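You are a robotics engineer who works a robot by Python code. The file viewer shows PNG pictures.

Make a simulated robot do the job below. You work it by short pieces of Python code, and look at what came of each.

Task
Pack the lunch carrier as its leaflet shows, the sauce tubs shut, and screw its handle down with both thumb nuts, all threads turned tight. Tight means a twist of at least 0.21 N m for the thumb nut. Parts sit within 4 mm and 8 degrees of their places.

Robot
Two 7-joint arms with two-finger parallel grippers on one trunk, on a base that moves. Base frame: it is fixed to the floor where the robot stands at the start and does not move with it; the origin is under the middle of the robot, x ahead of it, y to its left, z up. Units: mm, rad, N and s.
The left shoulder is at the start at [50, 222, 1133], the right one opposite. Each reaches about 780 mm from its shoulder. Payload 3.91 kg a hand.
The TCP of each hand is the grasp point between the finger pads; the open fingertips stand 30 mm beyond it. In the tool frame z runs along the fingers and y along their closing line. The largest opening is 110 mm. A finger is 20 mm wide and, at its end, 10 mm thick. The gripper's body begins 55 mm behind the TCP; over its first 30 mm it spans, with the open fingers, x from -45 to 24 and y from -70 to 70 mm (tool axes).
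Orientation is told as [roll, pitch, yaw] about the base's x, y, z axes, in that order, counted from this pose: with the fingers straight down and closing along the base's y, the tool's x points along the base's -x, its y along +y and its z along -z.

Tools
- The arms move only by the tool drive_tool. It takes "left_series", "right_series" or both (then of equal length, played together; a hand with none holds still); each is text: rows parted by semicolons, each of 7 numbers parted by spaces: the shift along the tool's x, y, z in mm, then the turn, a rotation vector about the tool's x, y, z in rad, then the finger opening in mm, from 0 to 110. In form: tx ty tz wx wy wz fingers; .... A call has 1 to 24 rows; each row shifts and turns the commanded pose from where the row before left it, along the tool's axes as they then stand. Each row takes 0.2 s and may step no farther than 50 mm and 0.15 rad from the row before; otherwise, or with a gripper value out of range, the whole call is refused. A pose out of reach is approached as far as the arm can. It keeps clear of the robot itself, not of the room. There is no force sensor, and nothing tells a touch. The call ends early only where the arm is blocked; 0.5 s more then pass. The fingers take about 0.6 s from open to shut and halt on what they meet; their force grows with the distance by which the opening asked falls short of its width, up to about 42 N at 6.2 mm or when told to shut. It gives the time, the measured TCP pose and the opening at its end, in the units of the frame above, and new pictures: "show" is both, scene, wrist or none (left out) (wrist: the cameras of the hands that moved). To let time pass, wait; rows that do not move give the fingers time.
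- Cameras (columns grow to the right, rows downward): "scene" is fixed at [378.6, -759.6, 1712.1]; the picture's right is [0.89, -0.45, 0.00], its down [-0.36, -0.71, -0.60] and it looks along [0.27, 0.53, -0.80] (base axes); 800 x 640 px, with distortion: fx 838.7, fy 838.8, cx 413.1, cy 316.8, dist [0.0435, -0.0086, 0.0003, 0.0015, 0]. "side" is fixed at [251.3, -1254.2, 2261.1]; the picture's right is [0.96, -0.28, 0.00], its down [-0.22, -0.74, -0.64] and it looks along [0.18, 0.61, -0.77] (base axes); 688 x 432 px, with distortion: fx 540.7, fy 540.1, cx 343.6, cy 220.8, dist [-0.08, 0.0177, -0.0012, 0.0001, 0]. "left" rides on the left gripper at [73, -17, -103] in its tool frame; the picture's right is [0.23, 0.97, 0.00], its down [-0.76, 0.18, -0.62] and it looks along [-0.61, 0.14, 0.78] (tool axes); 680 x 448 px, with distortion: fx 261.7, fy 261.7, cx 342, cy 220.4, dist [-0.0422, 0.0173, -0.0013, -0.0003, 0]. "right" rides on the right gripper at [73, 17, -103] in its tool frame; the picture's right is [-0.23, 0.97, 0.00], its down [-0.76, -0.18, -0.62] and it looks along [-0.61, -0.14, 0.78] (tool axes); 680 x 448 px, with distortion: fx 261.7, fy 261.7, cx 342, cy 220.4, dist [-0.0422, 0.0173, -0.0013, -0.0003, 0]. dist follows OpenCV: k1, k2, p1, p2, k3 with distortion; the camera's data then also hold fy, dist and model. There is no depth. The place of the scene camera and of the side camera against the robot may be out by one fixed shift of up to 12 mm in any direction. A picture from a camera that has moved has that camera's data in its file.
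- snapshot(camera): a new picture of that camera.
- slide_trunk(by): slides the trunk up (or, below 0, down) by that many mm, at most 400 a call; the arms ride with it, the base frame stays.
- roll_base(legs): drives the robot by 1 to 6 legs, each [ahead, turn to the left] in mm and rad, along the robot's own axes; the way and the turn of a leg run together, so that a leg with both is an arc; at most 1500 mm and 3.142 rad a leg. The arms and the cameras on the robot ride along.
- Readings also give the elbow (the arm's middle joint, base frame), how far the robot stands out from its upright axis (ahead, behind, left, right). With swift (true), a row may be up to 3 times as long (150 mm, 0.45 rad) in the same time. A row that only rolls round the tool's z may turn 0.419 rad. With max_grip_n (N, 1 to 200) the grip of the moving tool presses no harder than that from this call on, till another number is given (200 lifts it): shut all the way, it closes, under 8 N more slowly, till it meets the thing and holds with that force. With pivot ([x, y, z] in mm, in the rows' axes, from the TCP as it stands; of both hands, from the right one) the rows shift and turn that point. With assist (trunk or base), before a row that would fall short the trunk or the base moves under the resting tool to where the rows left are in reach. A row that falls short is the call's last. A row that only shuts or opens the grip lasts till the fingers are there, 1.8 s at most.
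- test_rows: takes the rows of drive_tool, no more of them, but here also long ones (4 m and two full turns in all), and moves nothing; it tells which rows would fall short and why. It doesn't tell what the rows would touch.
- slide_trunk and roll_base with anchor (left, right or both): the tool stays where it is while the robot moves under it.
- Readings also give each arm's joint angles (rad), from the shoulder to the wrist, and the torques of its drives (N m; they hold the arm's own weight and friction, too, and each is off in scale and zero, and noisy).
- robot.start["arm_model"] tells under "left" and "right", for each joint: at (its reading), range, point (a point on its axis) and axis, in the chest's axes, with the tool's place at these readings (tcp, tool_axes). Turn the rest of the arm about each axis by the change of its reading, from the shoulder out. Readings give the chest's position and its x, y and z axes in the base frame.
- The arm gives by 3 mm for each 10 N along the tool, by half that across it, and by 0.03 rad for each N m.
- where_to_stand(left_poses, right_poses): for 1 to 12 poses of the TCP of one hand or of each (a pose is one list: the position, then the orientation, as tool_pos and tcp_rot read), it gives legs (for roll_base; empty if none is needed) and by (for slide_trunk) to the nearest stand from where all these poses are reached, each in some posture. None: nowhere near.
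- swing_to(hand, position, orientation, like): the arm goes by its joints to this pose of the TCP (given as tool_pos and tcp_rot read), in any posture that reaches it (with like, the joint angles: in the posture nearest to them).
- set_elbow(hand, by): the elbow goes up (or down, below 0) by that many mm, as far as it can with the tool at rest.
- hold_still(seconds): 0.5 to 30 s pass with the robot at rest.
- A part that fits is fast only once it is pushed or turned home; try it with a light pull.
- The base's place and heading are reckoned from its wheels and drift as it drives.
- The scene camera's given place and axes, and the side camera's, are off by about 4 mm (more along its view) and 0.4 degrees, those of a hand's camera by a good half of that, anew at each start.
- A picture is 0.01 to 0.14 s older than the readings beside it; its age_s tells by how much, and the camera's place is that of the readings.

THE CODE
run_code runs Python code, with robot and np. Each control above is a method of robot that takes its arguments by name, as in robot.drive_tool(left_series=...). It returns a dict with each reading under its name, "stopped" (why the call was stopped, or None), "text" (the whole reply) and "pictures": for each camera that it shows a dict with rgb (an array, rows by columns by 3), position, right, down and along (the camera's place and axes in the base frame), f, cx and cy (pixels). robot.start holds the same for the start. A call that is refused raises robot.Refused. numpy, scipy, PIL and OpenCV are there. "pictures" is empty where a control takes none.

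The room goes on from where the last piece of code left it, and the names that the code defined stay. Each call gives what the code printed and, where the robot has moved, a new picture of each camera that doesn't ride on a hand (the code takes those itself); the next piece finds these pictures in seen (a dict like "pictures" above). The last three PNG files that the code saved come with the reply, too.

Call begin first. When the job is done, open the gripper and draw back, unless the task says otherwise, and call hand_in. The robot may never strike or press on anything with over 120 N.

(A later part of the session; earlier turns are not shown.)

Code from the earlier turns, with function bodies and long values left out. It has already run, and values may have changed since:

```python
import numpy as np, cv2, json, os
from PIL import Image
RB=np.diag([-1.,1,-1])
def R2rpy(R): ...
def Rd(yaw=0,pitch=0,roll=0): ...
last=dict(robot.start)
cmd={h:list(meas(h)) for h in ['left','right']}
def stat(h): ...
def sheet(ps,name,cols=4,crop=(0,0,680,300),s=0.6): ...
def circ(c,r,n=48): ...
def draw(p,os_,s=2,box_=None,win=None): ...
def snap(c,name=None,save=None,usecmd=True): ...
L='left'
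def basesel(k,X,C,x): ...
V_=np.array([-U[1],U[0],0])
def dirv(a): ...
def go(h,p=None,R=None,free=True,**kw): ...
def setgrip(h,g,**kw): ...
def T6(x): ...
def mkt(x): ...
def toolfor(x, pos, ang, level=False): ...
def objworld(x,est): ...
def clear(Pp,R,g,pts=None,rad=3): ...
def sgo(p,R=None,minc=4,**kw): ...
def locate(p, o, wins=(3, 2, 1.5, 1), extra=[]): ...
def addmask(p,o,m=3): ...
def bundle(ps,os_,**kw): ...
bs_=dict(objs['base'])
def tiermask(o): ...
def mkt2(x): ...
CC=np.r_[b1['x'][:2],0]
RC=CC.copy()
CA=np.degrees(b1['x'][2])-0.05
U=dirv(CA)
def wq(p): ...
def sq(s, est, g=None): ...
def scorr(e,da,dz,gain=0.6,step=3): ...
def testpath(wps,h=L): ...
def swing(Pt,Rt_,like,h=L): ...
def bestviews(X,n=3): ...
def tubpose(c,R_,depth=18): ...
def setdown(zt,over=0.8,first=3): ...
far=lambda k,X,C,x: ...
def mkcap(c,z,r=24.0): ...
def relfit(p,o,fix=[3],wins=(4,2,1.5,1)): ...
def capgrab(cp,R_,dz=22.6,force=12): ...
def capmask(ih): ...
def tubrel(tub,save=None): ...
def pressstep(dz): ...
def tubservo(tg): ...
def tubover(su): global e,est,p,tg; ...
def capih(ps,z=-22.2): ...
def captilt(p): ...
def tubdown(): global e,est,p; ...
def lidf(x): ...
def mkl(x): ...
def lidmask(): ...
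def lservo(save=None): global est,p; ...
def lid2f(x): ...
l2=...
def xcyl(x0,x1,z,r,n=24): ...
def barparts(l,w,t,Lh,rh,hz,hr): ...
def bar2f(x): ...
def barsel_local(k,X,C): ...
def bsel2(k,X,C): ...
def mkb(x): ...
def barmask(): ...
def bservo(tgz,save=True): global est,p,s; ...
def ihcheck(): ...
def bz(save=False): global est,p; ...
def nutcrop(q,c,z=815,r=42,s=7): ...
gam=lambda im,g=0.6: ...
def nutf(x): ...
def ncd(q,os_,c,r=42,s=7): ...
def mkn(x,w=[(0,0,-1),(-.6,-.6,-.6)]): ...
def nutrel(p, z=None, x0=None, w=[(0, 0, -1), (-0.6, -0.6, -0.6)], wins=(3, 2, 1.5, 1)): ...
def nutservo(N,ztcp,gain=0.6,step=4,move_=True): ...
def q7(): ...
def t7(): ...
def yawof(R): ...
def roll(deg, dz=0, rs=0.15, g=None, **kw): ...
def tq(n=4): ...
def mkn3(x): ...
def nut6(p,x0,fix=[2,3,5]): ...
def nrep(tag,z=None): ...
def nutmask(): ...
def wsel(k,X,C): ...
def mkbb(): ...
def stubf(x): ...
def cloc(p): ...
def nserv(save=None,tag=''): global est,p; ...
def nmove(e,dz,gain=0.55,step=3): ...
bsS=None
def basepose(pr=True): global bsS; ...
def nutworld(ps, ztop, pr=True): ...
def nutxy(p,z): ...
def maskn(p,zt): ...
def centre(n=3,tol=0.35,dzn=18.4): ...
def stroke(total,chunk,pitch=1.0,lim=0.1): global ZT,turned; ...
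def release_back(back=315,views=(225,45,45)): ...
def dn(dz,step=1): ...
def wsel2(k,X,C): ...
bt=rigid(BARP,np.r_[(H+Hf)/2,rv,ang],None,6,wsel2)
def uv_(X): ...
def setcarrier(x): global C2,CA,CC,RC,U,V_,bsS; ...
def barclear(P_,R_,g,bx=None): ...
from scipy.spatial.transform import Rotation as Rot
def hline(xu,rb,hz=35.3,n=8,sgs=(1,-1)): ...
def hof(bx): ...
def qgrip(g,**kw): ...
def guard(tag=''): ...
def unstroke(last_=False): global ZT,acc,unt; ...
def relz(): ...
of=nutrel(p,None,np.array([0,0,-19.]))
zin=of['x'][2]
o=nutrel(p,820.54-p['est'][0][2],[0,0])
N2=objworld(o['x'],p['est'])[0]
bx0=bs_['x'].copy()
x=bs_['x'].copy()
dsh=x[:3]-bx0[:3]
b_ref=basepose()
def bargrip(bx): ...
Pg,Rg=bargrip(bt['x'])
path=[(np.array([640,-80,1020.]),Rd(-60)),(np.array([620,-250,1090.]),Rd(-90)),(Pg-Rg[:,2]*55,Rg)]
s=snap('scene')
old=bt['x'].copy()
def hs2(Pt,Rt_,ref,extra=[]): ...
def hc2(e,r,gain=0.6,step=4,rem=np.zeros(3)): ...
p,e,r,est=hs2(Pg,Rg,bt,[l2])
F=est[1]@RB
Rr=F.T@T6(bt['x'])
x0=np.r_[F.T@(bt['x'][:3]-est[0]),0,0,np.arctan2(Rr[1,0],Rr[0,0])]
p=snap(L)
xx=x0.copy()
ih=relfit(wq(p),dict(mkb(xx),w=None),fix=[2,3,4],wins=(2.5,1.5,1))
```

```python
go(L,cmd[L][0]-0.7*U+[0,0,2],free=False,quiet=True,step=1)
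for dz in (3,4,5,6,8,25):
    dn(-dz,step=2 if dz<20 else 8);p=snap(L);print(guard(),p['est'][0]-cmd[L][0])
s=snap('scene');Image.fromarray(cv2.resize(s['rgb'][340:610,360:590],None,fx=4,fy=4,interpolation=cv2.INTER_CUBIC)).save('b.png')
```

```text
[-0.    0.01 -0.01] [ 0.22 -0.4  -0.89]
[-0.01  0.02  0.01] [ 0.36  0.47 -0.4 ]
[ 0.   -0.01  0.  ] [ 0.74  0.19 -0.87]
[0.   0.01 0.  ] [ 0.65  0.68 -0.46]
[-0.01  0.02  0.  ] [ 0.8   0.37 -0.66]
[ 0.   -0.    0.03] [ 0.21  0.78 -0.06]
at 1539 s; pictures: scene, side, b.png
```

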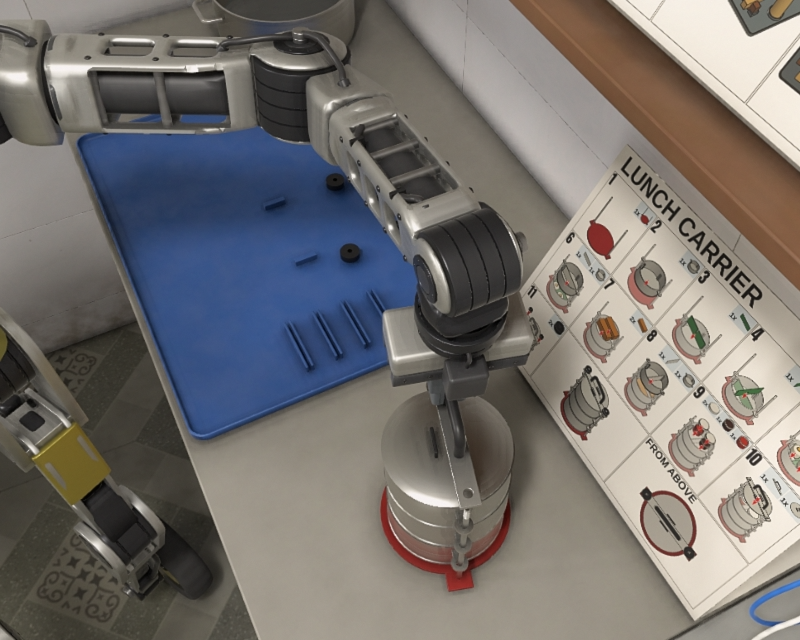

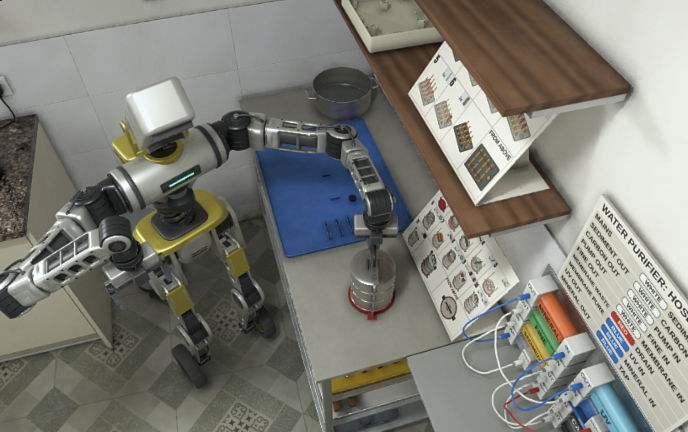

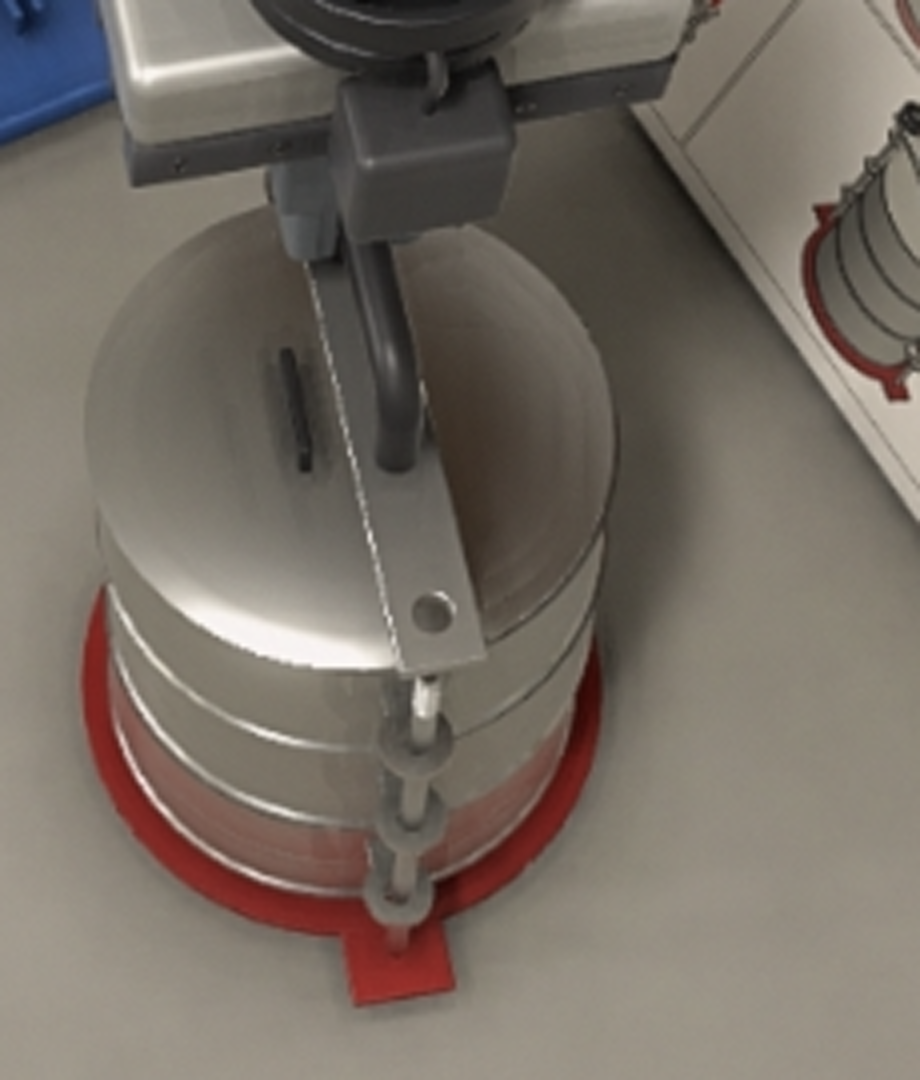

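```python
Pt,Rt=toolfor(ih['x'],[518,-36,809.7],-0.5)
path=[(np.array([590,-380,1090.]),Rd(-100)),(np.array([570,-200,1070.]),Rd(-40)),(np.array([530,-40,1000.]),Rd(0)),(Pt+[0,0,25],Rt)]
print(testpath(path+[(Pt,Rt)]))
for P_,R_ in path: go(L,P_,R_,quiet=True,step=30,rstep=0.1)
p=snap(L);o=relfit(wq(p),mkb(ih['x']),fix=[3,4],wins=(2.5,1.5,1));print(o['x'][:3],np.degrees(o['x'][3:]))
dn(15,step=6);q=setdown(809.7+49.9,over=0.7,first=3)
setgrip(L,18,max_grip_n=200);setgrip(L,44);dn(-20,step=7);dn(-35,step=15)
p=snap(L);bar=mkb(np.r_[518,-36,809.7,0,0,np.radians(-0.5)]);bar['fix']=[2,3,4];bundle([p],[bar],wins=(4,3,2,1.5,1),poses=False);print(bar['x'][:3],np.degrees(bar['x'][5]))
Image.fromarray(draw(p,[bar],s=3,box_=(220,0,540,300))).save('a.png')
```

```text
every row is in reach
[  9.44   1.21 -50.92] [ 0.    0.   -0.05]
z 2.273843735737387 hand-cmd [ 0.23  0.51 -0.3 ]
z -0.18424602057814354 hand-cmd [0.25 0.81 0.22]
gap 17.8 
gap 43.8 
n 109 median |r| 0.142 inl 0.97
[518.33 -35.94 809.7 ] -0.8124422853428375
at 1551 s; pictures: scene, side, a.png
```

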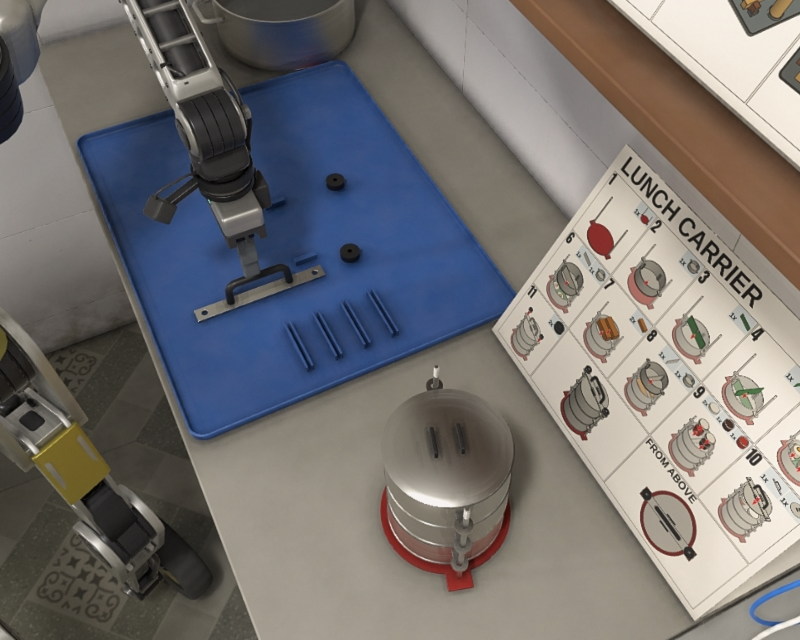

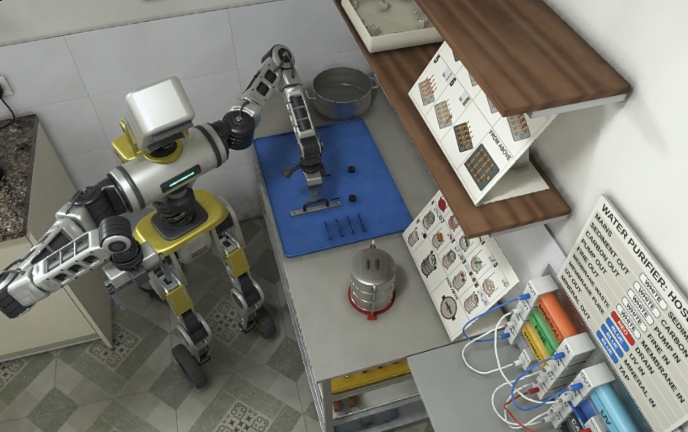

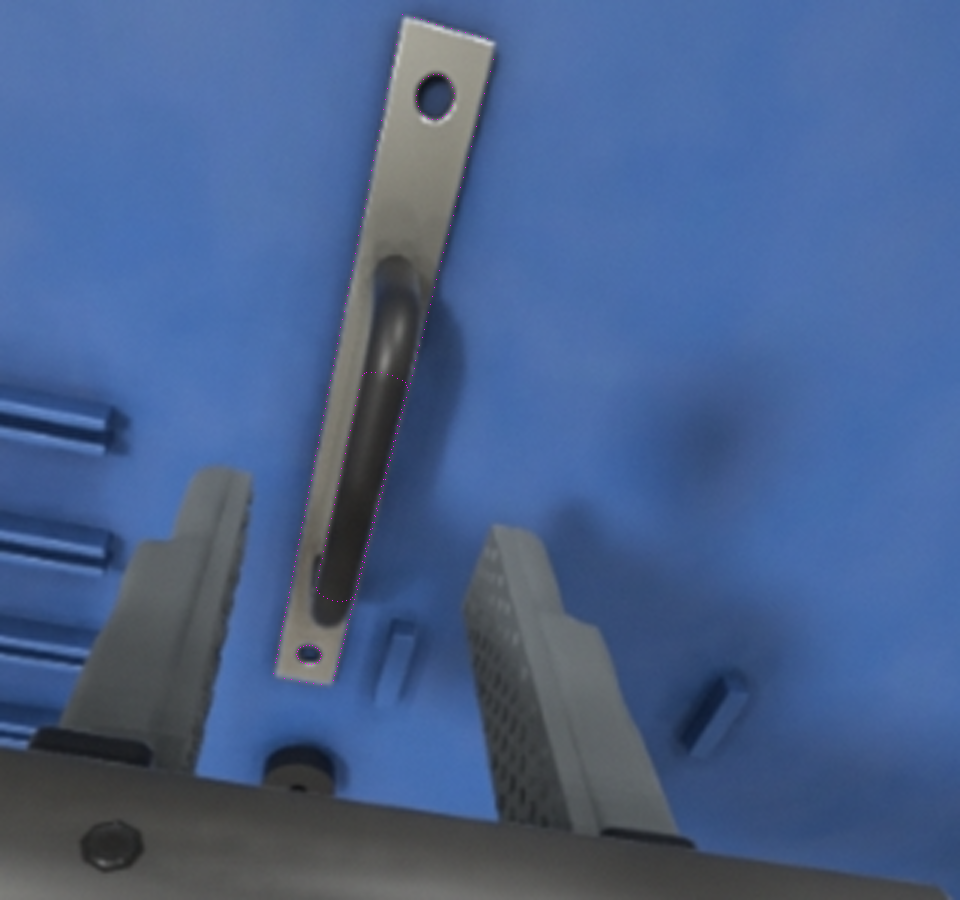

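```python
path=[(np.array([540,-60,1000.]),Rd(-10)),(np.array([580,-220,1070.]),Rd(-50)),(np.r_[l2['x'][:2],1055],Rd(CA+90)),(np.r_[l2['x'][:2],1045],Rd(CA))]
print(testpath(path));vs=[]
for P_,R_ in path: sgo(P_,R_,quiet=True,g=46);vs.append(snap(L))
vs=vs[2:];l2['fix']=[3,4]+list(range(6,12));l2['sel']=lambda k,X,C,x:(X[:,2]>x[2]+10) if k else np.ones(len(X),bool)
bb=mkbb();bb['sel']=lambda k,X,C,x:(k>1)&(X[:,2]>960)&(X[:,2]<977)|((k<2)&basesel(k,X,C,x)&((X[:,:2]-x[:2])@(C[:2]-x[:2])>3000))
for q in vs: q['sp']=1.0;q['sr']=0.08
bundle(vs,[l2,bb],wins=(3,2,1.5,1));print((l2['x'][:3]-CC)@U,(l2['x'][:3]-CC)@V_,l2['x'][2],np.degrees(l2['x'][5])-CA,[q['d'][:3] for q in vs])
Pl=np.r_[l2['x'][:2],l2['x'][2]+36.2];Rl=Rd(np.degrees(l2['x'][5]))
sgo(Pl+[0,0,25],Rl,quiet=True,step=10,free=False)
p,e,r,est=hs2(Pl,Rl,l2,[bb]);hc2(e,r,0.7,5,rem=[0,0,8])
p,e,r,est=hs2(Pl,Rl,l2,[bb]);hc2(e,r,0.5,3)
p,e,r,est=hs2(Pl,Rl,l2,[bb])
setgrip(L,36);setgrip(L,0,max_grip_n=20);print(guard())
F=est[1]@RB;x0=np.r_[F.T@(l2['x'][:3]-est[0]),0,0,0];x0[1]=0;print(x0)
dn(-3,step=1.5);dn(-7,step=2);print(guard());dn(-45,step=8)
p=snap(L);lih=x0.copy();ih=mkl(x0);ih['w']=None;ih=relfit(wq(p),ih,fix=[2,3,4],wins=(2.5,1.5,1));print(ih['x'][:3],np.degrees(ih['x'][3:]),last['left_finger_gap'])
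Image.fromarray(draw(wq(p),[ih],s=3,box_=(190,0,510,300))).save('a.png')
```

```text
every row is in reach
n 509 median |r| 0.155 inl 0.86
-0.9703809376169967 -2.597424674207572 956.2551931721895 0.009484587709778225 [array([ 0.43, -0.06,  0.01]), array([-0.26,  0.45, -0.15])]
  hand err [ 0.35  0.6  25.3 ] [-0.13 -0.01 -0.08] vis-cmd [0.35 0.6  0.3 ]
  hand err [ 0.18 -0.03  8.37] [-0.07 -0.01 -0.1 ] vis-cmd [0.43 0.39 0.67]
  hand err [ 0.39  0.77 -0.73] [-0.08  0.   -0.09] vis-cmd [ 0.72  1.17 -0.06]
gap 36.0 
gap 30.5 
[-0.    0.    0.01]
[  0.8    0.   -35.47   0.     0.     0.  ]
[-0.01  0.02  0.  ]
[  1.24   0.28 -35.47] [0.   0.   1.03] 30.5
at 1567 s; pictures: scene, side, a.png
```

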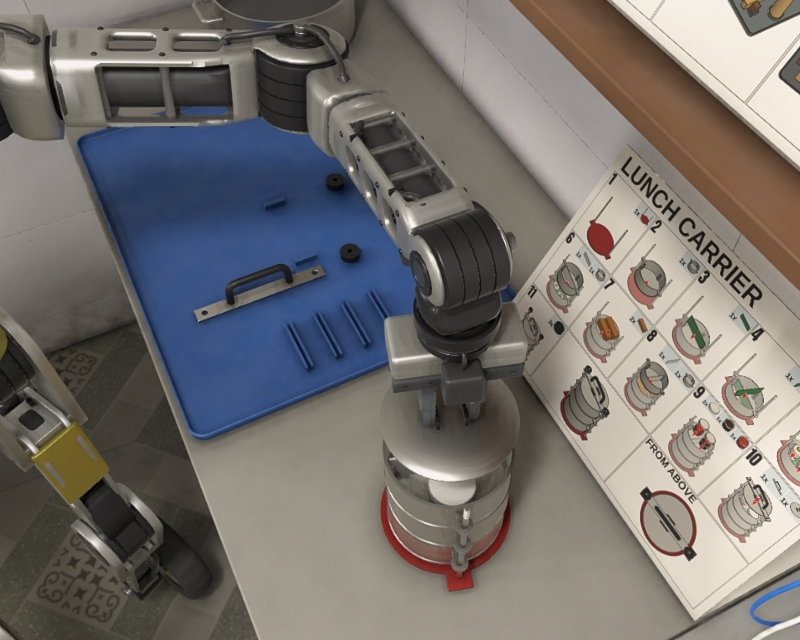

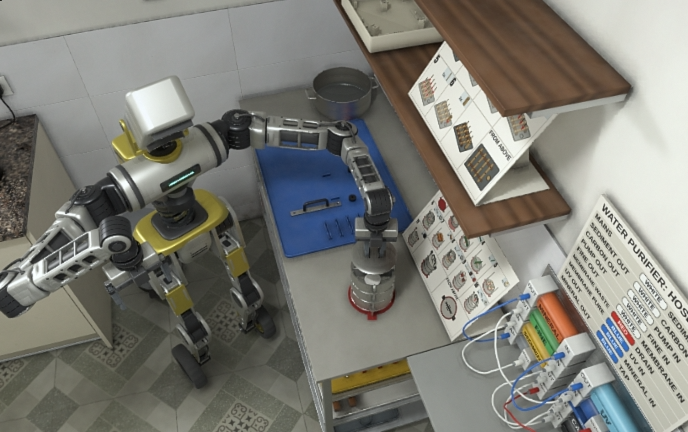

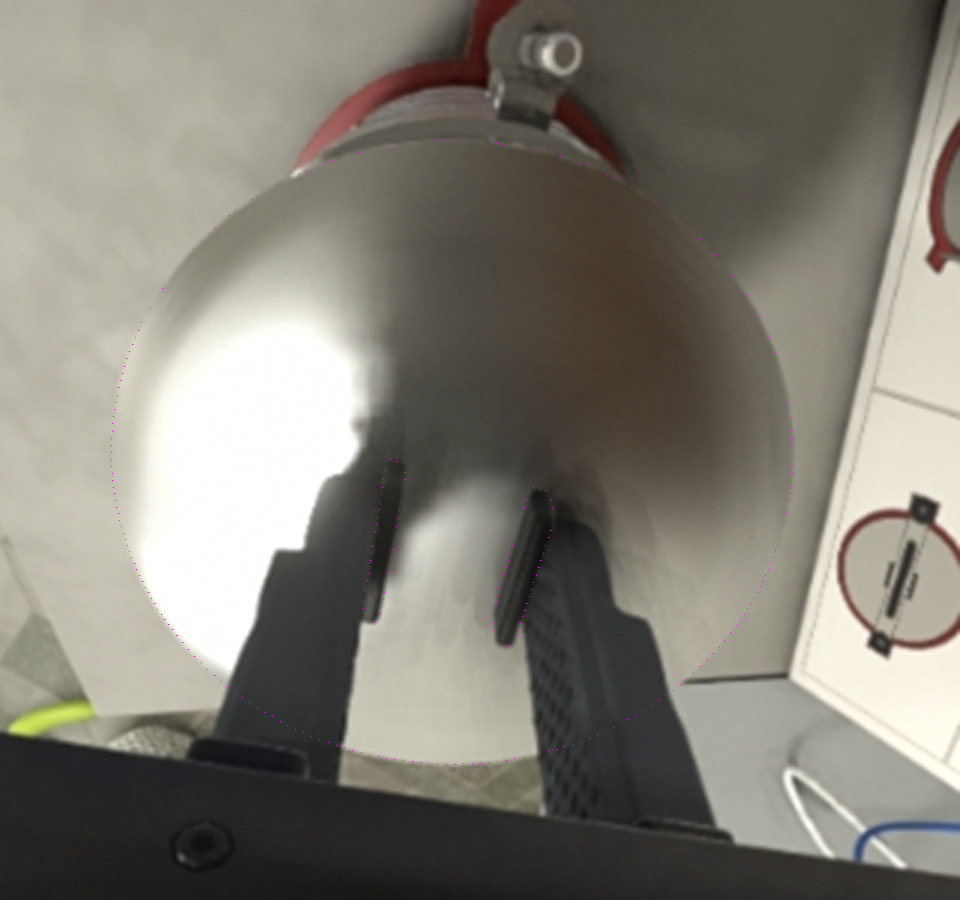

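```python
def touchdown(zexp,first=3.5,stepz=1.2,n=8,thr=1.0):
    q=snap(L);dn(q['est'][0][2]-(zexp+first),step=5);q=snap(L);d0=q['est'][0][2]-cmd[L][0][2];out=[]
    for i in range(n):
        dn(stepz,step=stepz);q=snap(L);d=q['est'][0][2]-cmd[L][0][2];out.append((round(q['est'][0][2]-zexp,2),round(d-d0,2)))
        if d-d0>thr and q['est'][0][2]<zexp+2: break
    print(np.array(out).tolist());dn(-(d-d0)+0.2);return q
path=[(np.array([600,-400,1065.]),Rd(-100)),(np.array([640,-200,1060.]),Rd(-60)),(np.array([640,-40,990.]),Rd(-35)),(np.array([515,66,910.]),Rd(-2)),(np.array([515,66,865.]),Rd(-2))]
print(testpath(path+[(np.array([515,66,845.]),Rd(-2))]))
for P_,R_ in path: go(L,P_,R_,quiet=True,step=25,rstep=0.1)
q=touchdown(812+35.5)
setgrip(L,36,max_grip_n=200);setgrip(L,46);dn(-15,step=5);dn(-35,step=15)
p=snap(L);lt=dict(l2);lt['x']=l2['x'].copy();lt['x'][:6]=[516,66,q['est'][0][2]-35.5,0,0,np.radians(-2)];lt['fix']=[2,3,4]+list(range(6,12))
bundle([p],[lt],wins=(4,3,2,1.5,1),poses=False);print(lt['x'][:3],np.degrees(lt['x'][5]));stat(L)
Image.fromarray(draw(p,[lt],s=3,box_=(190,0,510,300))).save('a.png')
```

```text
every row is in reach
[[1.74, 0.24], [0.76, 0.47], [-0.88, 0.03], [-1.82, 0.28], [-2.37, 0.93], [-2.79, 1.71]]
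gap 36.3 
gap 46.2 
n 215 median |r| 0.126 inl 1.0
[516.48  66.49 809.21] -1.3087734770958694
left t=1583 pos [515.2  66.8 896. ] rpy [ 0.11 -0.06 -1.95] gap 46.2 err [0.31 0.83 1.42] rerr [ 0.11 -0.06  0.04] q [ 1.03  2.36 -2.11  2.29  1.19 -0.64  1.11]
at 1583 s; pictures: scene, side, a.png
```

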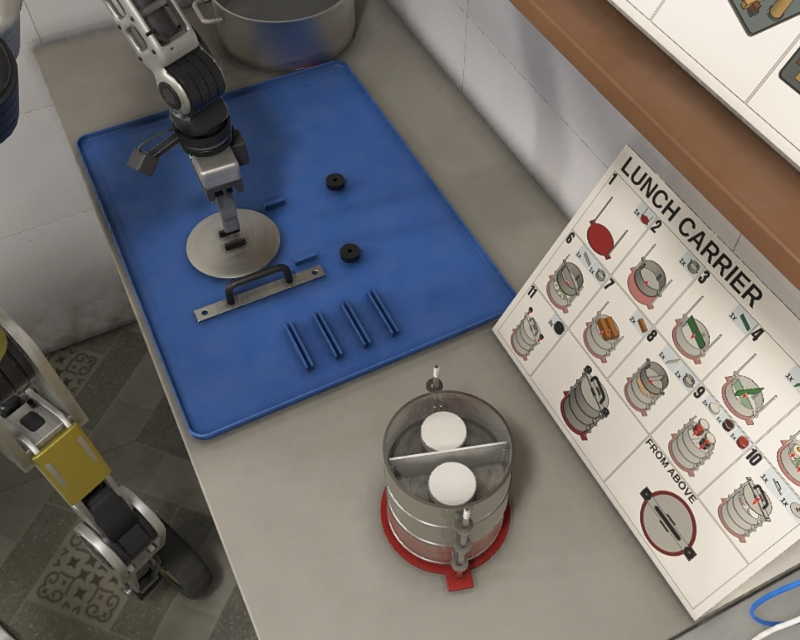

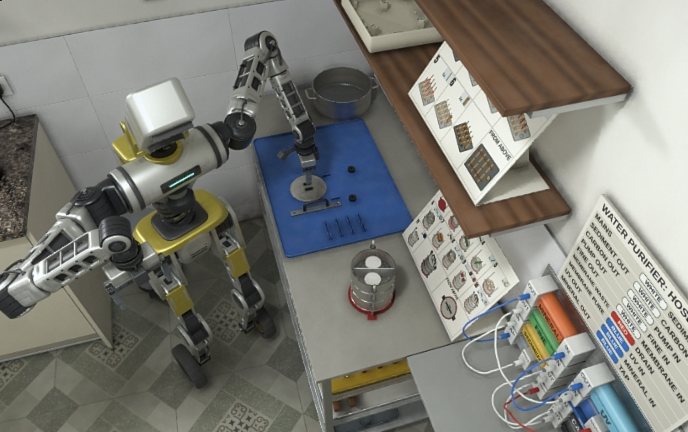

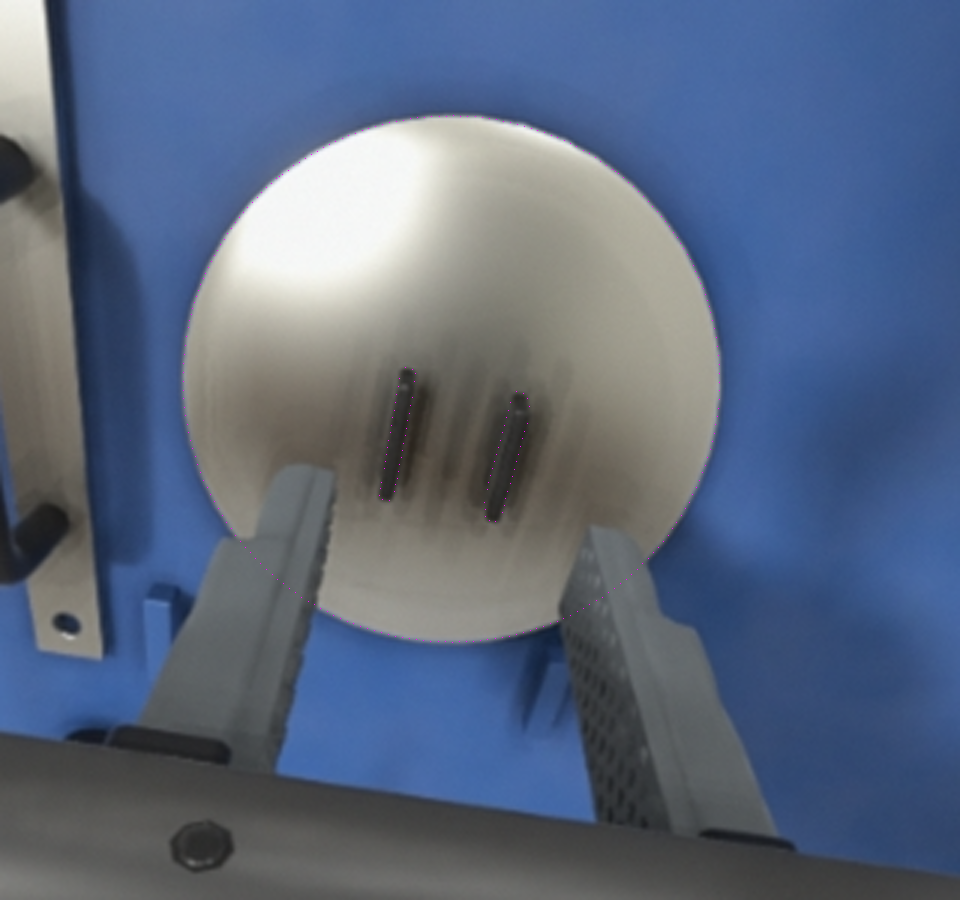

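```python
path=[(np.array([600,0,990.]),Rd(-20)),(np.array([620,-220,1050.]),Rd(-40)),(CC+[0,0,1040],Rd(CA+90))]
print(testpath(path))
for P_,R_ in path: sgo(P_,R_,quiet=True,g=100)
stat(L);vs=[]
for yaw in (CA+135,CA+90,CA+45,CA-45,CA-135):
    sgo(CC+[0,0,1022],Rd(yaw),quiet=True);vs.append(snap(L))
def tierfit(vs,zrim):
    t=mkt([RC[0],RC[1],zrim,0,0,np.radians(CA)])
    bb=dict(bs_);bb['fix']=list(range(10));bb['sel']=lambda k,X,C,x:(k>1)&(X[:,2]>zrim+5)&(X[:,2]<977)|((k<2)&basesel(k,X,C,x)&((X[:,:2]-x[:2])@(C[:2]-x[:2])>3000))
    t['x'][:2]-=1.2*V_[:2]
    for q in vs: q['sp']=0.8;q['sr']=0.08
    bundle(vs,[t,bb],wins=(3,2,1.5,1));d=t['x'][:3]-RC;print('tier u,v,z',np.round([d@U,d@V_,d[2]],2),np.degrees(t['x'][3:])-[0,0,CA],[q['d'][:3].round(1) for q in vs]);return t
t3=tierfit(vs,954.2);a3=np.degrees(t3['x'][5]);c3=np.r_[t3['x'][:2],0]
def tubfit(vs,t,ztop=935.3):
    a=np.degrees(t['x'][5]);c=np.r_[t['x'][:2],0];os_=[]
    for su in(-1,1):
        o=mkcap(c+30*su*dirv(a),ztop,23.9);o['w']=None;o['thr']=6;o['fix']=[3];o['sel']=lambda k,X,C,x:(X[:,:2]-x[:2])@(C[:2]-x[:2])<0
        bundle(vs,[o],wins=(5,3,2,1.5,1),poses=False);d=o['x'][:3]-c;d2=o['x'][:3]-CC;print('tub u,v %.2f %.2f'%(d@dirv(a),d@dirv(a+90)),'vs base %.2f %.2f'%(d2@U,d2@V_),'top',o['x'][2]);os_.append(o)
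    return os_
os_=tubfit(vs,t3)
sheet([draw(q,os_+[t3],s=3,box_=(200,20,500,270)) for q in vs[1:]],'a.png',cols=2,s=1)
```

```text
every row is in reach
left t=1589 pos [ 594.1 -425.5 1042.5] rpy [  0.29   0.23 -18.11] gap 99.7 err [ 1.62 -0.73  2.47] rerr [ 0.34  0.12 -0.09] q [ 1.2   0.81 -0.94  1.35  1.23 -1.85  1.24] 
n 2440 median |r| 0.183 inl 0.89
tier u,v,z [ -0.24  -1.13 953.88] [-0.1   0.17  0.05] [array([-0.3, -0.3,  0. ]), array([-0.3, -0.3, -0.1]), array([-0.4, -0. , -0.3]), array([0.3, 0.2, 0.4]), array([ 0.2, -0.4, -0.2])]
n 160 median |r| 0.173 inl 0.91
tub u,v -27.41 0.53 vs base -27.65 -0.62 top 935.8989319925392
n 160 median |r| 0.166 inl 0.93
tub u,v 31.93 -1.90 vs base 31.69 -3.00 top 935.8220152586326
at 1600 s; pictures: scene, side, a.png
```

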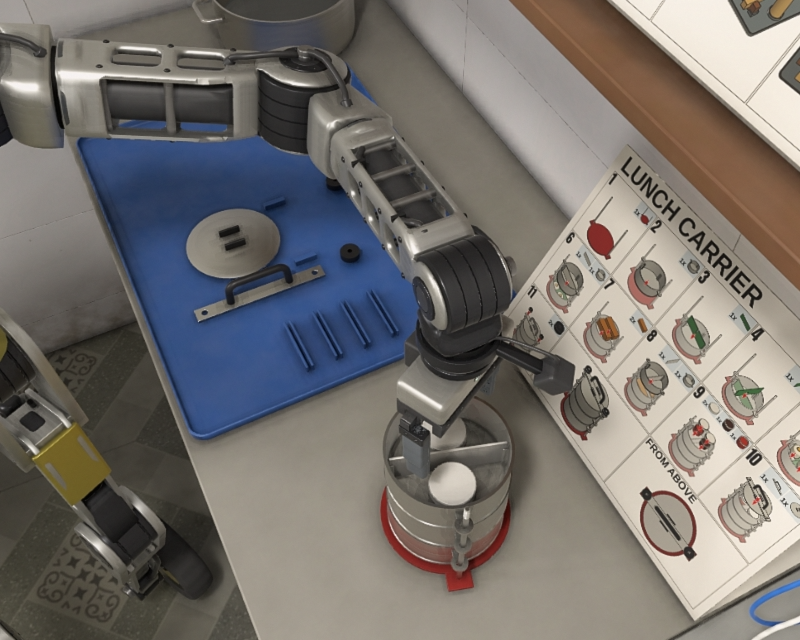

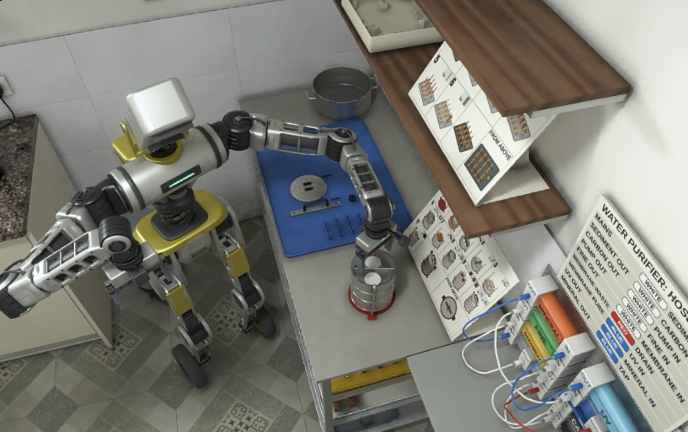

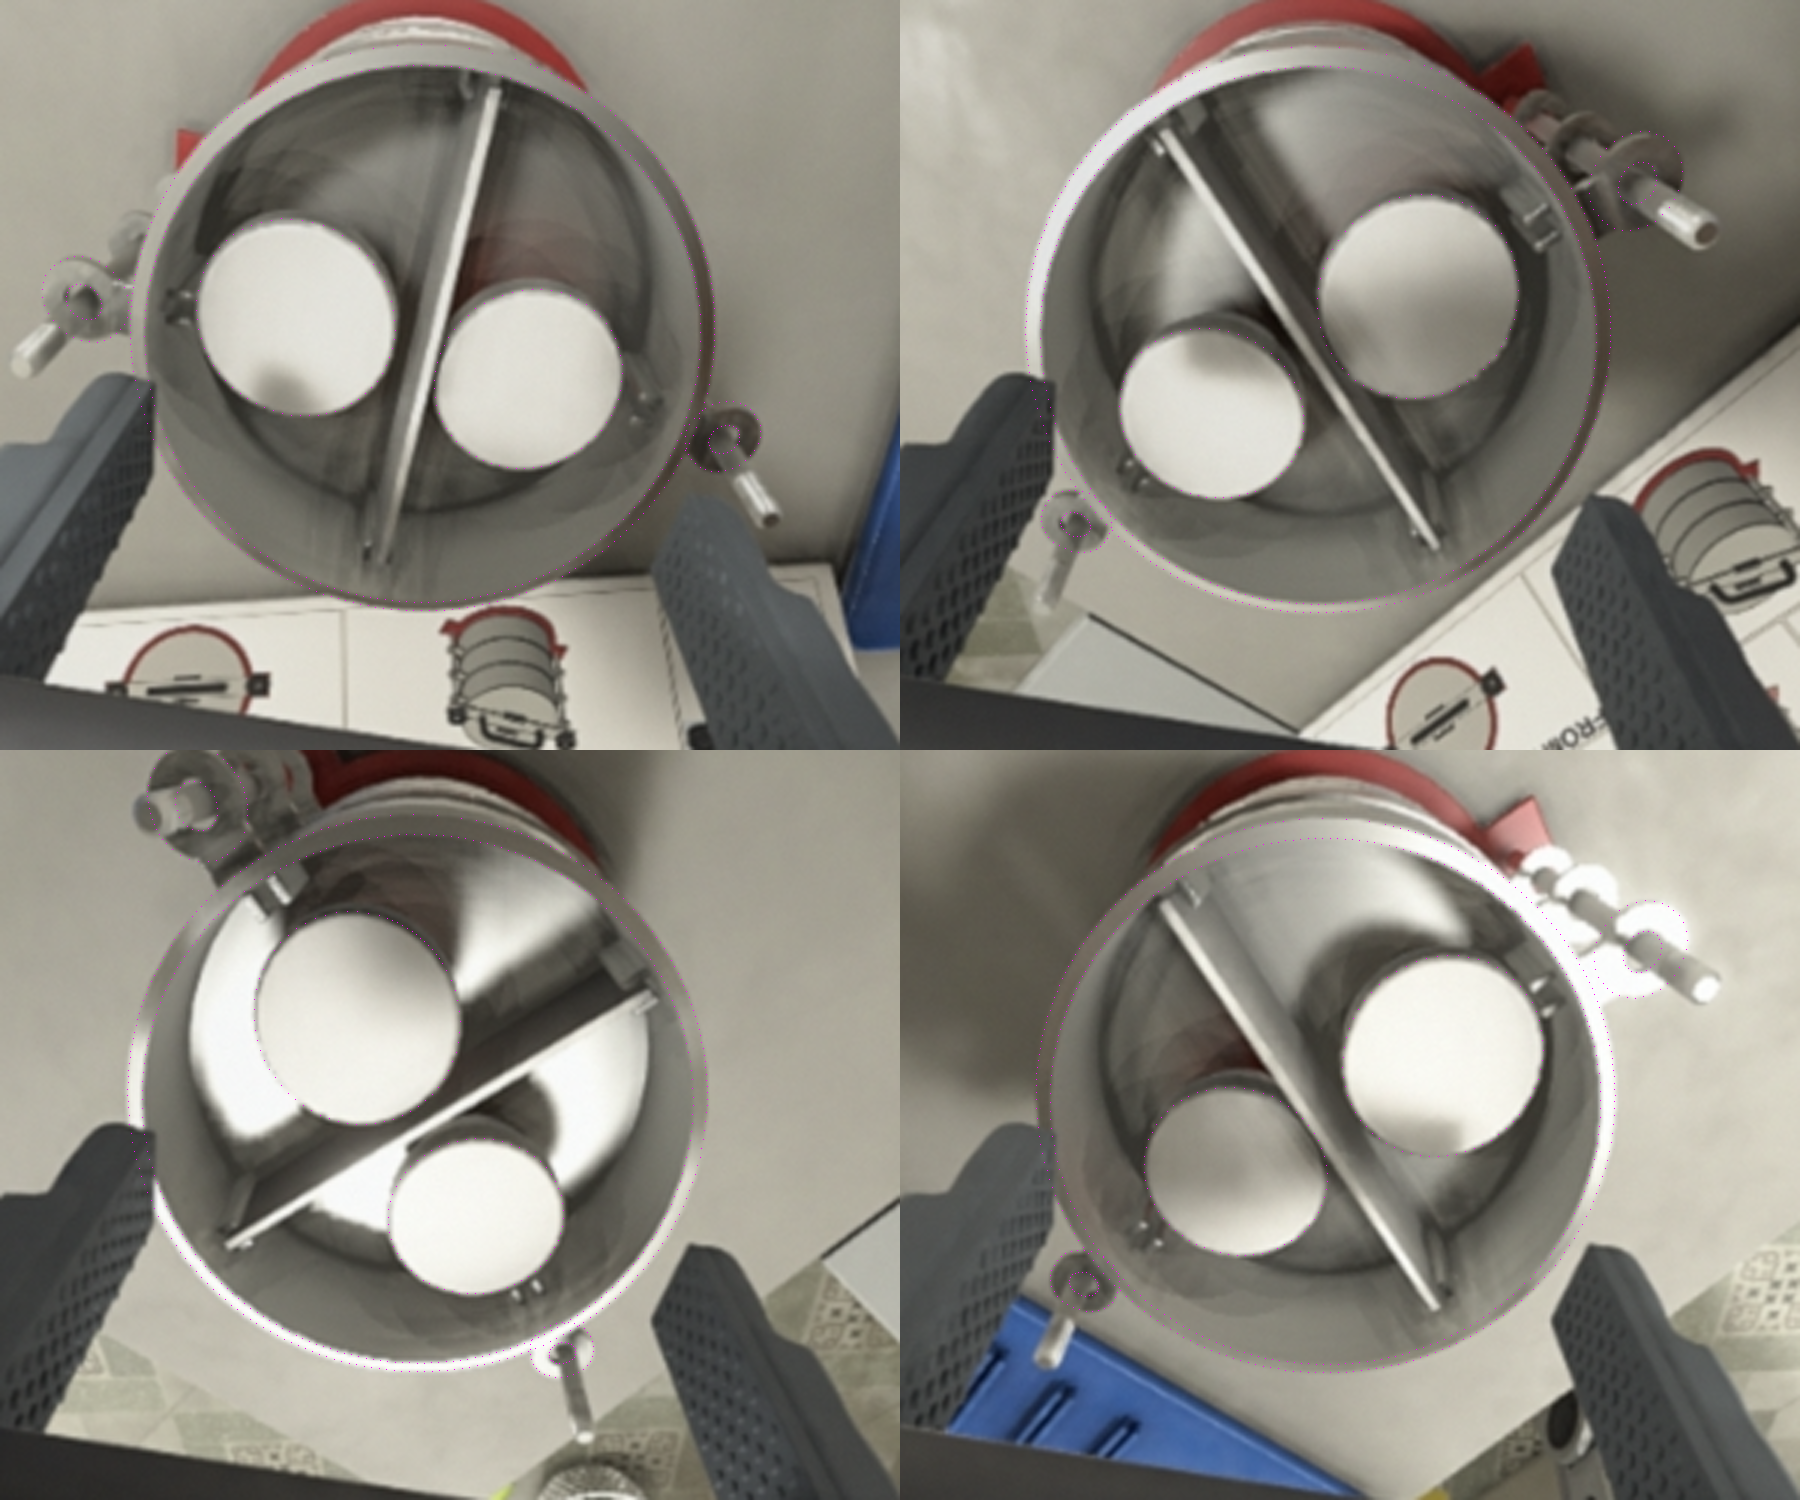

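```python
def tierpose(t,side,dz=1.4):
    a=np.degrees(t['x'][5]);ga=a+side;yaw=(ga+90+270)%360-270
    return np.r_[t['x'][:2],t['x'][2]+dz]+64*dirv(ga),Rd(yaw),yaw
def tbb(zrim):
    bb=mkbb();bb['sel']=lambda k,X,C,x:(k>1)&(X[:,2]>zrim+5)&(X[:,2]<977)|((k<2)&basesel(k,X,C,x)&((X[:,:2]-x[:2])@(C[:2]-x[:2])>3000));return bb
def approach_tier(t,side,dz,g,extra,chk=None):
    Pg,Rg,yaw=tierpose(t,side,dz)
    sgo(Pg+[0,0,45],Rg,quiet=True,g=g,step=15,free=False,max_grip_n=200)
    p,e,r,est=hs2(Pg,Rg,t,extra)
    for z in (34,20,8,0):
        hc2(e,r,0.6 if z>10 else 0.4,4,rem=[0,0,z]);p,e,r,est=hs2(Pg,Rg,t,extra)
        assert abs(e[2]-z)<2 and np.abs(e[:2]).max()<2,e
        if chk: chk()
    return p,est
Pg,Rg,yaw=tierpose(t3,238);print(Pg,yaw)
tp=np.vstack([circ(o['x'][:3],23.9,48) for o in os_]);print(clear(Pg,Rg,16,tp,0),clear(Pg,Rg,16))
sgo(CC+[0,0,1030],Rd(-200),quiet=True,g=16);sgo(np.r_[Pg[:2],1030],Rg,quiet=True)
p,est=approach_tier(t3,238,1.4,16,[tbb(954)],guard)
Image.fromarray(draw(p,[t3],s=3,box_=(220,0,660,320))).save('a.png')
```

```text
[ 550.26 -375.16  955.28] -139.96420941909525
('f1', np.float64(8.6)) ('body', np.float64(40.4))
  hand err [ 0.34  0.91 44.78] [ 0.05  0.2  -0.02] vis-cmd [ 0.34  0.91 -0.22]
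  hand err [ 0.52 -0.12 33.62] [-0.02  0.17 -0.03] vis-cmd [ 0.72  0.42 -0.6 ]
  hand err [-0.82 -0.31 20.13] [-0.18 -0.24 -0.08] vis-cmd [-0.3   0.16 -0.47]
  hand err [-0.11 -0.24  7.74] [-0.16 -0.27 -0.02] vis-cmd [ 0.08  0.11 -0.74]
  hand err [-0.07 -0.18  0.1 ] [ 0.    0.23 -0.05] vis-cmd [ 0.08  0.07 -0.64]
at 1609 s; pictures: scene, side, a.png
```

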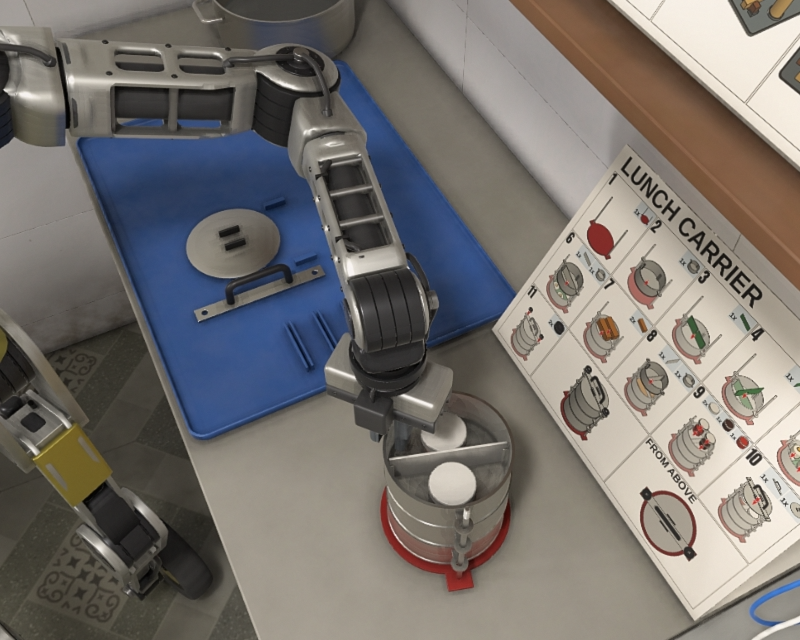

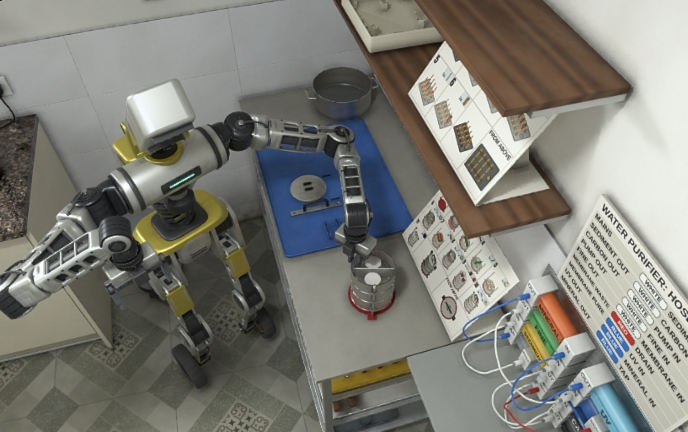

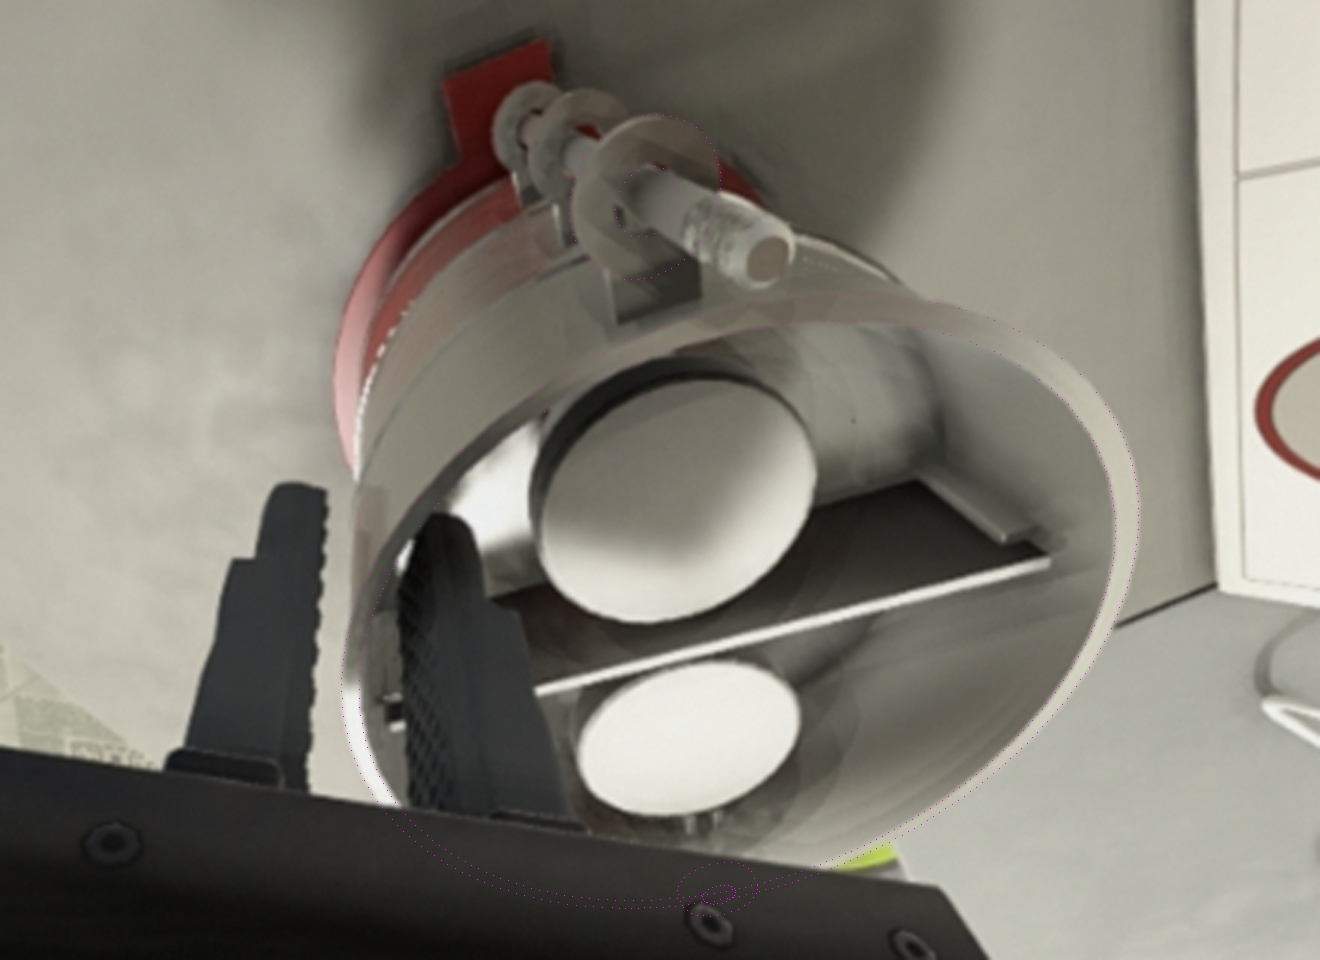

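```python
def grab_tier(t,est):
    global ih
    F=est[1]@RB;Rr=F.T@T6(t['x']);x0=np.r_[F.T@(t['x'][:3]-est[0]),0,0,np.arctan2(Rr[1,0],Rr[0,0])]
    setgrip(L,9);setgrip(L,5.5);setgrip(L,0,max_grip_n=200)
    p=snap(L);ih=mkt(x0);ih['prior']=lambda v:np.r_[(v[:3]-x0[:3])/1.0,np.degrees(v[3:]-x0[3:])/1.0]
    bundle([wq(p)],[ih],wins=(3,2,1.5,1),poses=False,verbose=False);print('pre',x0[:3],np.degrees(x0[5]),'now',ih['x'][:3],np.degrees(ih['x'][3:]));ih.pop('prior')
def ihupdate(p):
    x0=ih['x'].copy();ih['prior']=lambda v:np.r_[(v[:3]-x0[:3])/1.0,np.degrees(v[3:]-x0[3:])/1.0]
    bundle([wq(p)],[ih],wins=(2.5,1.5,1),poses=False,verbose=False);ih.pop('prior');return ih['x'][:3],np.degrees(ih['x'][3:])
def tpos(refs,upd_=True):
    global p,est
    p=snap(L);a=ihupdate(p) if upd_ else None;addmask(p,tiermask(ih));est=locate(p,refs[0],extra=refs[1:])
    c,R=objworld(ih['x'],est);da=(np.degrees(np.arctan2(R[1,0],R[0,0]))-CA+90)%180-90;d=c-CC
    ears=[(c+R@[sg*79,0,-9.3]-CC) for sg in(1,-1)]
    print('tier u %.2f v %.2f z %.2f da %.2f'%(d@U,d@V_,d[2],da),'tilt',np.degrees([R[:,2]@U,R[:,2]@V_]),'ears v',[round(e@V_,1) for e in ears],'vis-cmd',est[0]-cmd[L][0],'ih',a and (a[0],a[1]))
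    return d,da
grab_tier(t3,est);print(guard())
t2=mkt([CC[0]-0.5*V_[0],CC[1]-0.5*V_[1],906.0,0,0,np.radians(CA)]);refs=[tbb(958)]
dn(-2,step=1);d,da=tpos(refs);print(guard())
dn(-3,step=1.5);d,da=tpos(refs);print(guard())
```

```text
gap 9.0 
gap 5.5 
gap 3.7 
pre [-0.24 63.91 -1.33] 32.05452387303669 now [ 0.3  63.69 -1.05] [-0.04  0.29 31.67]
[ 0.01  0.   -0.02]
tier u 0.31 v -0.22 z 955.68 da -0.29 tilt [0.64 0.42] ears v [np.float64(-0.7), np.float64(0.1)] vis-cmd [ 1.29 -0.57 -0.54] ih (array([ 0.47, 63.72, -1.2 ]), array([-0.16,  0.33, 31.54]))
[ 0.01  0.03 -0.03]
tier u 0.28 v -0.46 z 958.44 da -0.35 tilt [0.68 0.5 ] ears v [np.float64(-1.0), np.float64(-0.1)] vis-cmd [ 1.16 -0.44 -0.75] ih (array([ 0.53, 63.67, -1.24]), array([-0.25,  0.36, 31.5 ]))
[-0.    0.01 -0.03]
at 1612 s; pictures: scene, side
```

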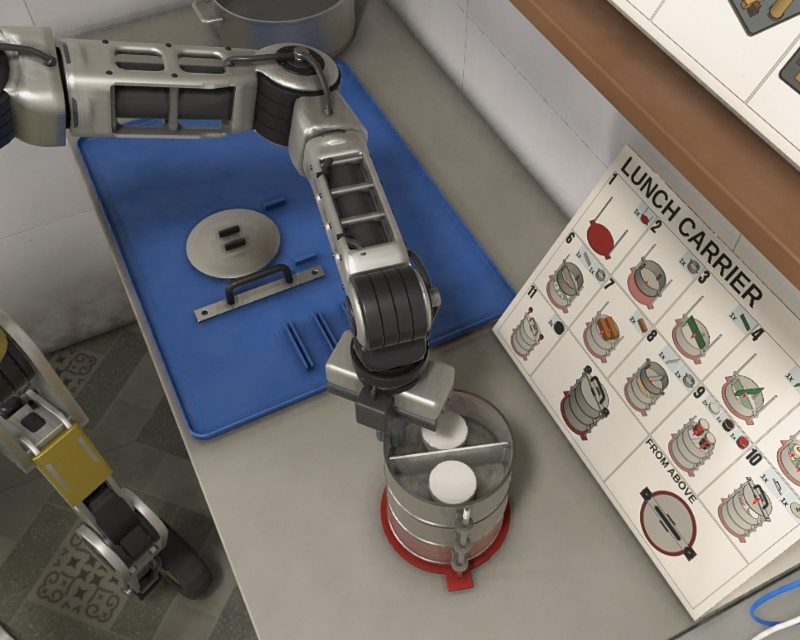

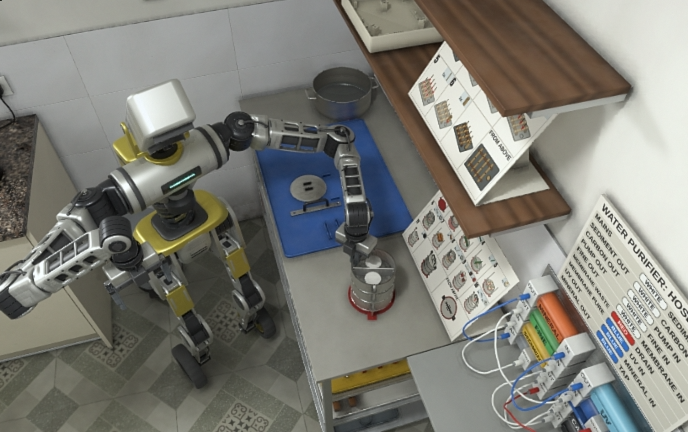

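```python
for dz in (8,10,12,12):
    scorr(d*[1,1,0],da,dz,gain=0.35,step=2.5);d,da=tpos(refs);print(guard())
    assert np.abs(d[:2]).max()<2
dn(-55,step=6);print(guard())
s=snap('scene');Image.fromarray(cv2.resize(s['rgb'][340:610,360:590],None,fx=4,fy=4,interpolation=cv2.INTER_CUBIC)).save('b.png')
T3P=np.array([755,-20.]);A3=CA
Pt,Rt=toolfor(ih['x'],np.r_[T3P,856.8],A3,True);print(Pt,np.degrees(R2rpy(Rt)))
path=[(np.array([600,-250,1058.]),cmd[L][1]),(np.array([680,-50,1020.]),Rt),(Pt+[0,0,70],Rt),(Pt+[0,0,12],Rt)]
print(testpath(path+[(Pt,Rt)]))
```

```text
tier u 0.69 v -0.47 z 966.50 da -0.33 tilt [0.79 0.59] ears v [np.float64(-1.0), np.float64(-0.1)] vis-cmd [ 0.93 -0.91 -0.75] ih (array([ 0.5 , 63.58, -1.15]), array([-0.35,  0.32, 31.47]))
[-0.04 -0.   -0.03]
tier u 0.13 v -0.25 z 976.74 da -0.32 tilt [0.75 0.6 ] ears v [np.float64(-0.8), np.float64(0.1)] vis-cmd [ 1.11 -0.37 -0.29] ih (array([ 0.55, 63.76, -1.34]), array([-0.31,  0.25, 31.49]))
[-0.03  0.02 -0.03]
tier u 0.42 v -1.02 z 989.39 da -0.23 tilt [0.64 0.25] ears v [np.float64(-1.4), np.float64(-0.7)] vis-cmd [ 0.15 -0.33  0.15] ih (array([ 0.53, 63.85, -1.46]), array([-0.26,  0.23, 31.51]))
[-0.1   0.02 -0.09]
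tier u 0.18 v -1.19 z 1000.84 da -0.47 tilt [0.54 0.23] ears v [np.float64(-1.9), np.float64(-0.6)] vis-cmd [-0.03  0.12 -0.43] ih (array([ 0.72, 63.82, -1.46]), array([-0.22,  0.21, 31.33]))
[-0.11  0.03 -0.08]
[-0.1   0.02 -0.1 ]
[713.96  28.89 858.01] [   0.22   -0.21 -139.34]
every row is in reach
at 1620 s; pictures: scene, side, b.png
```

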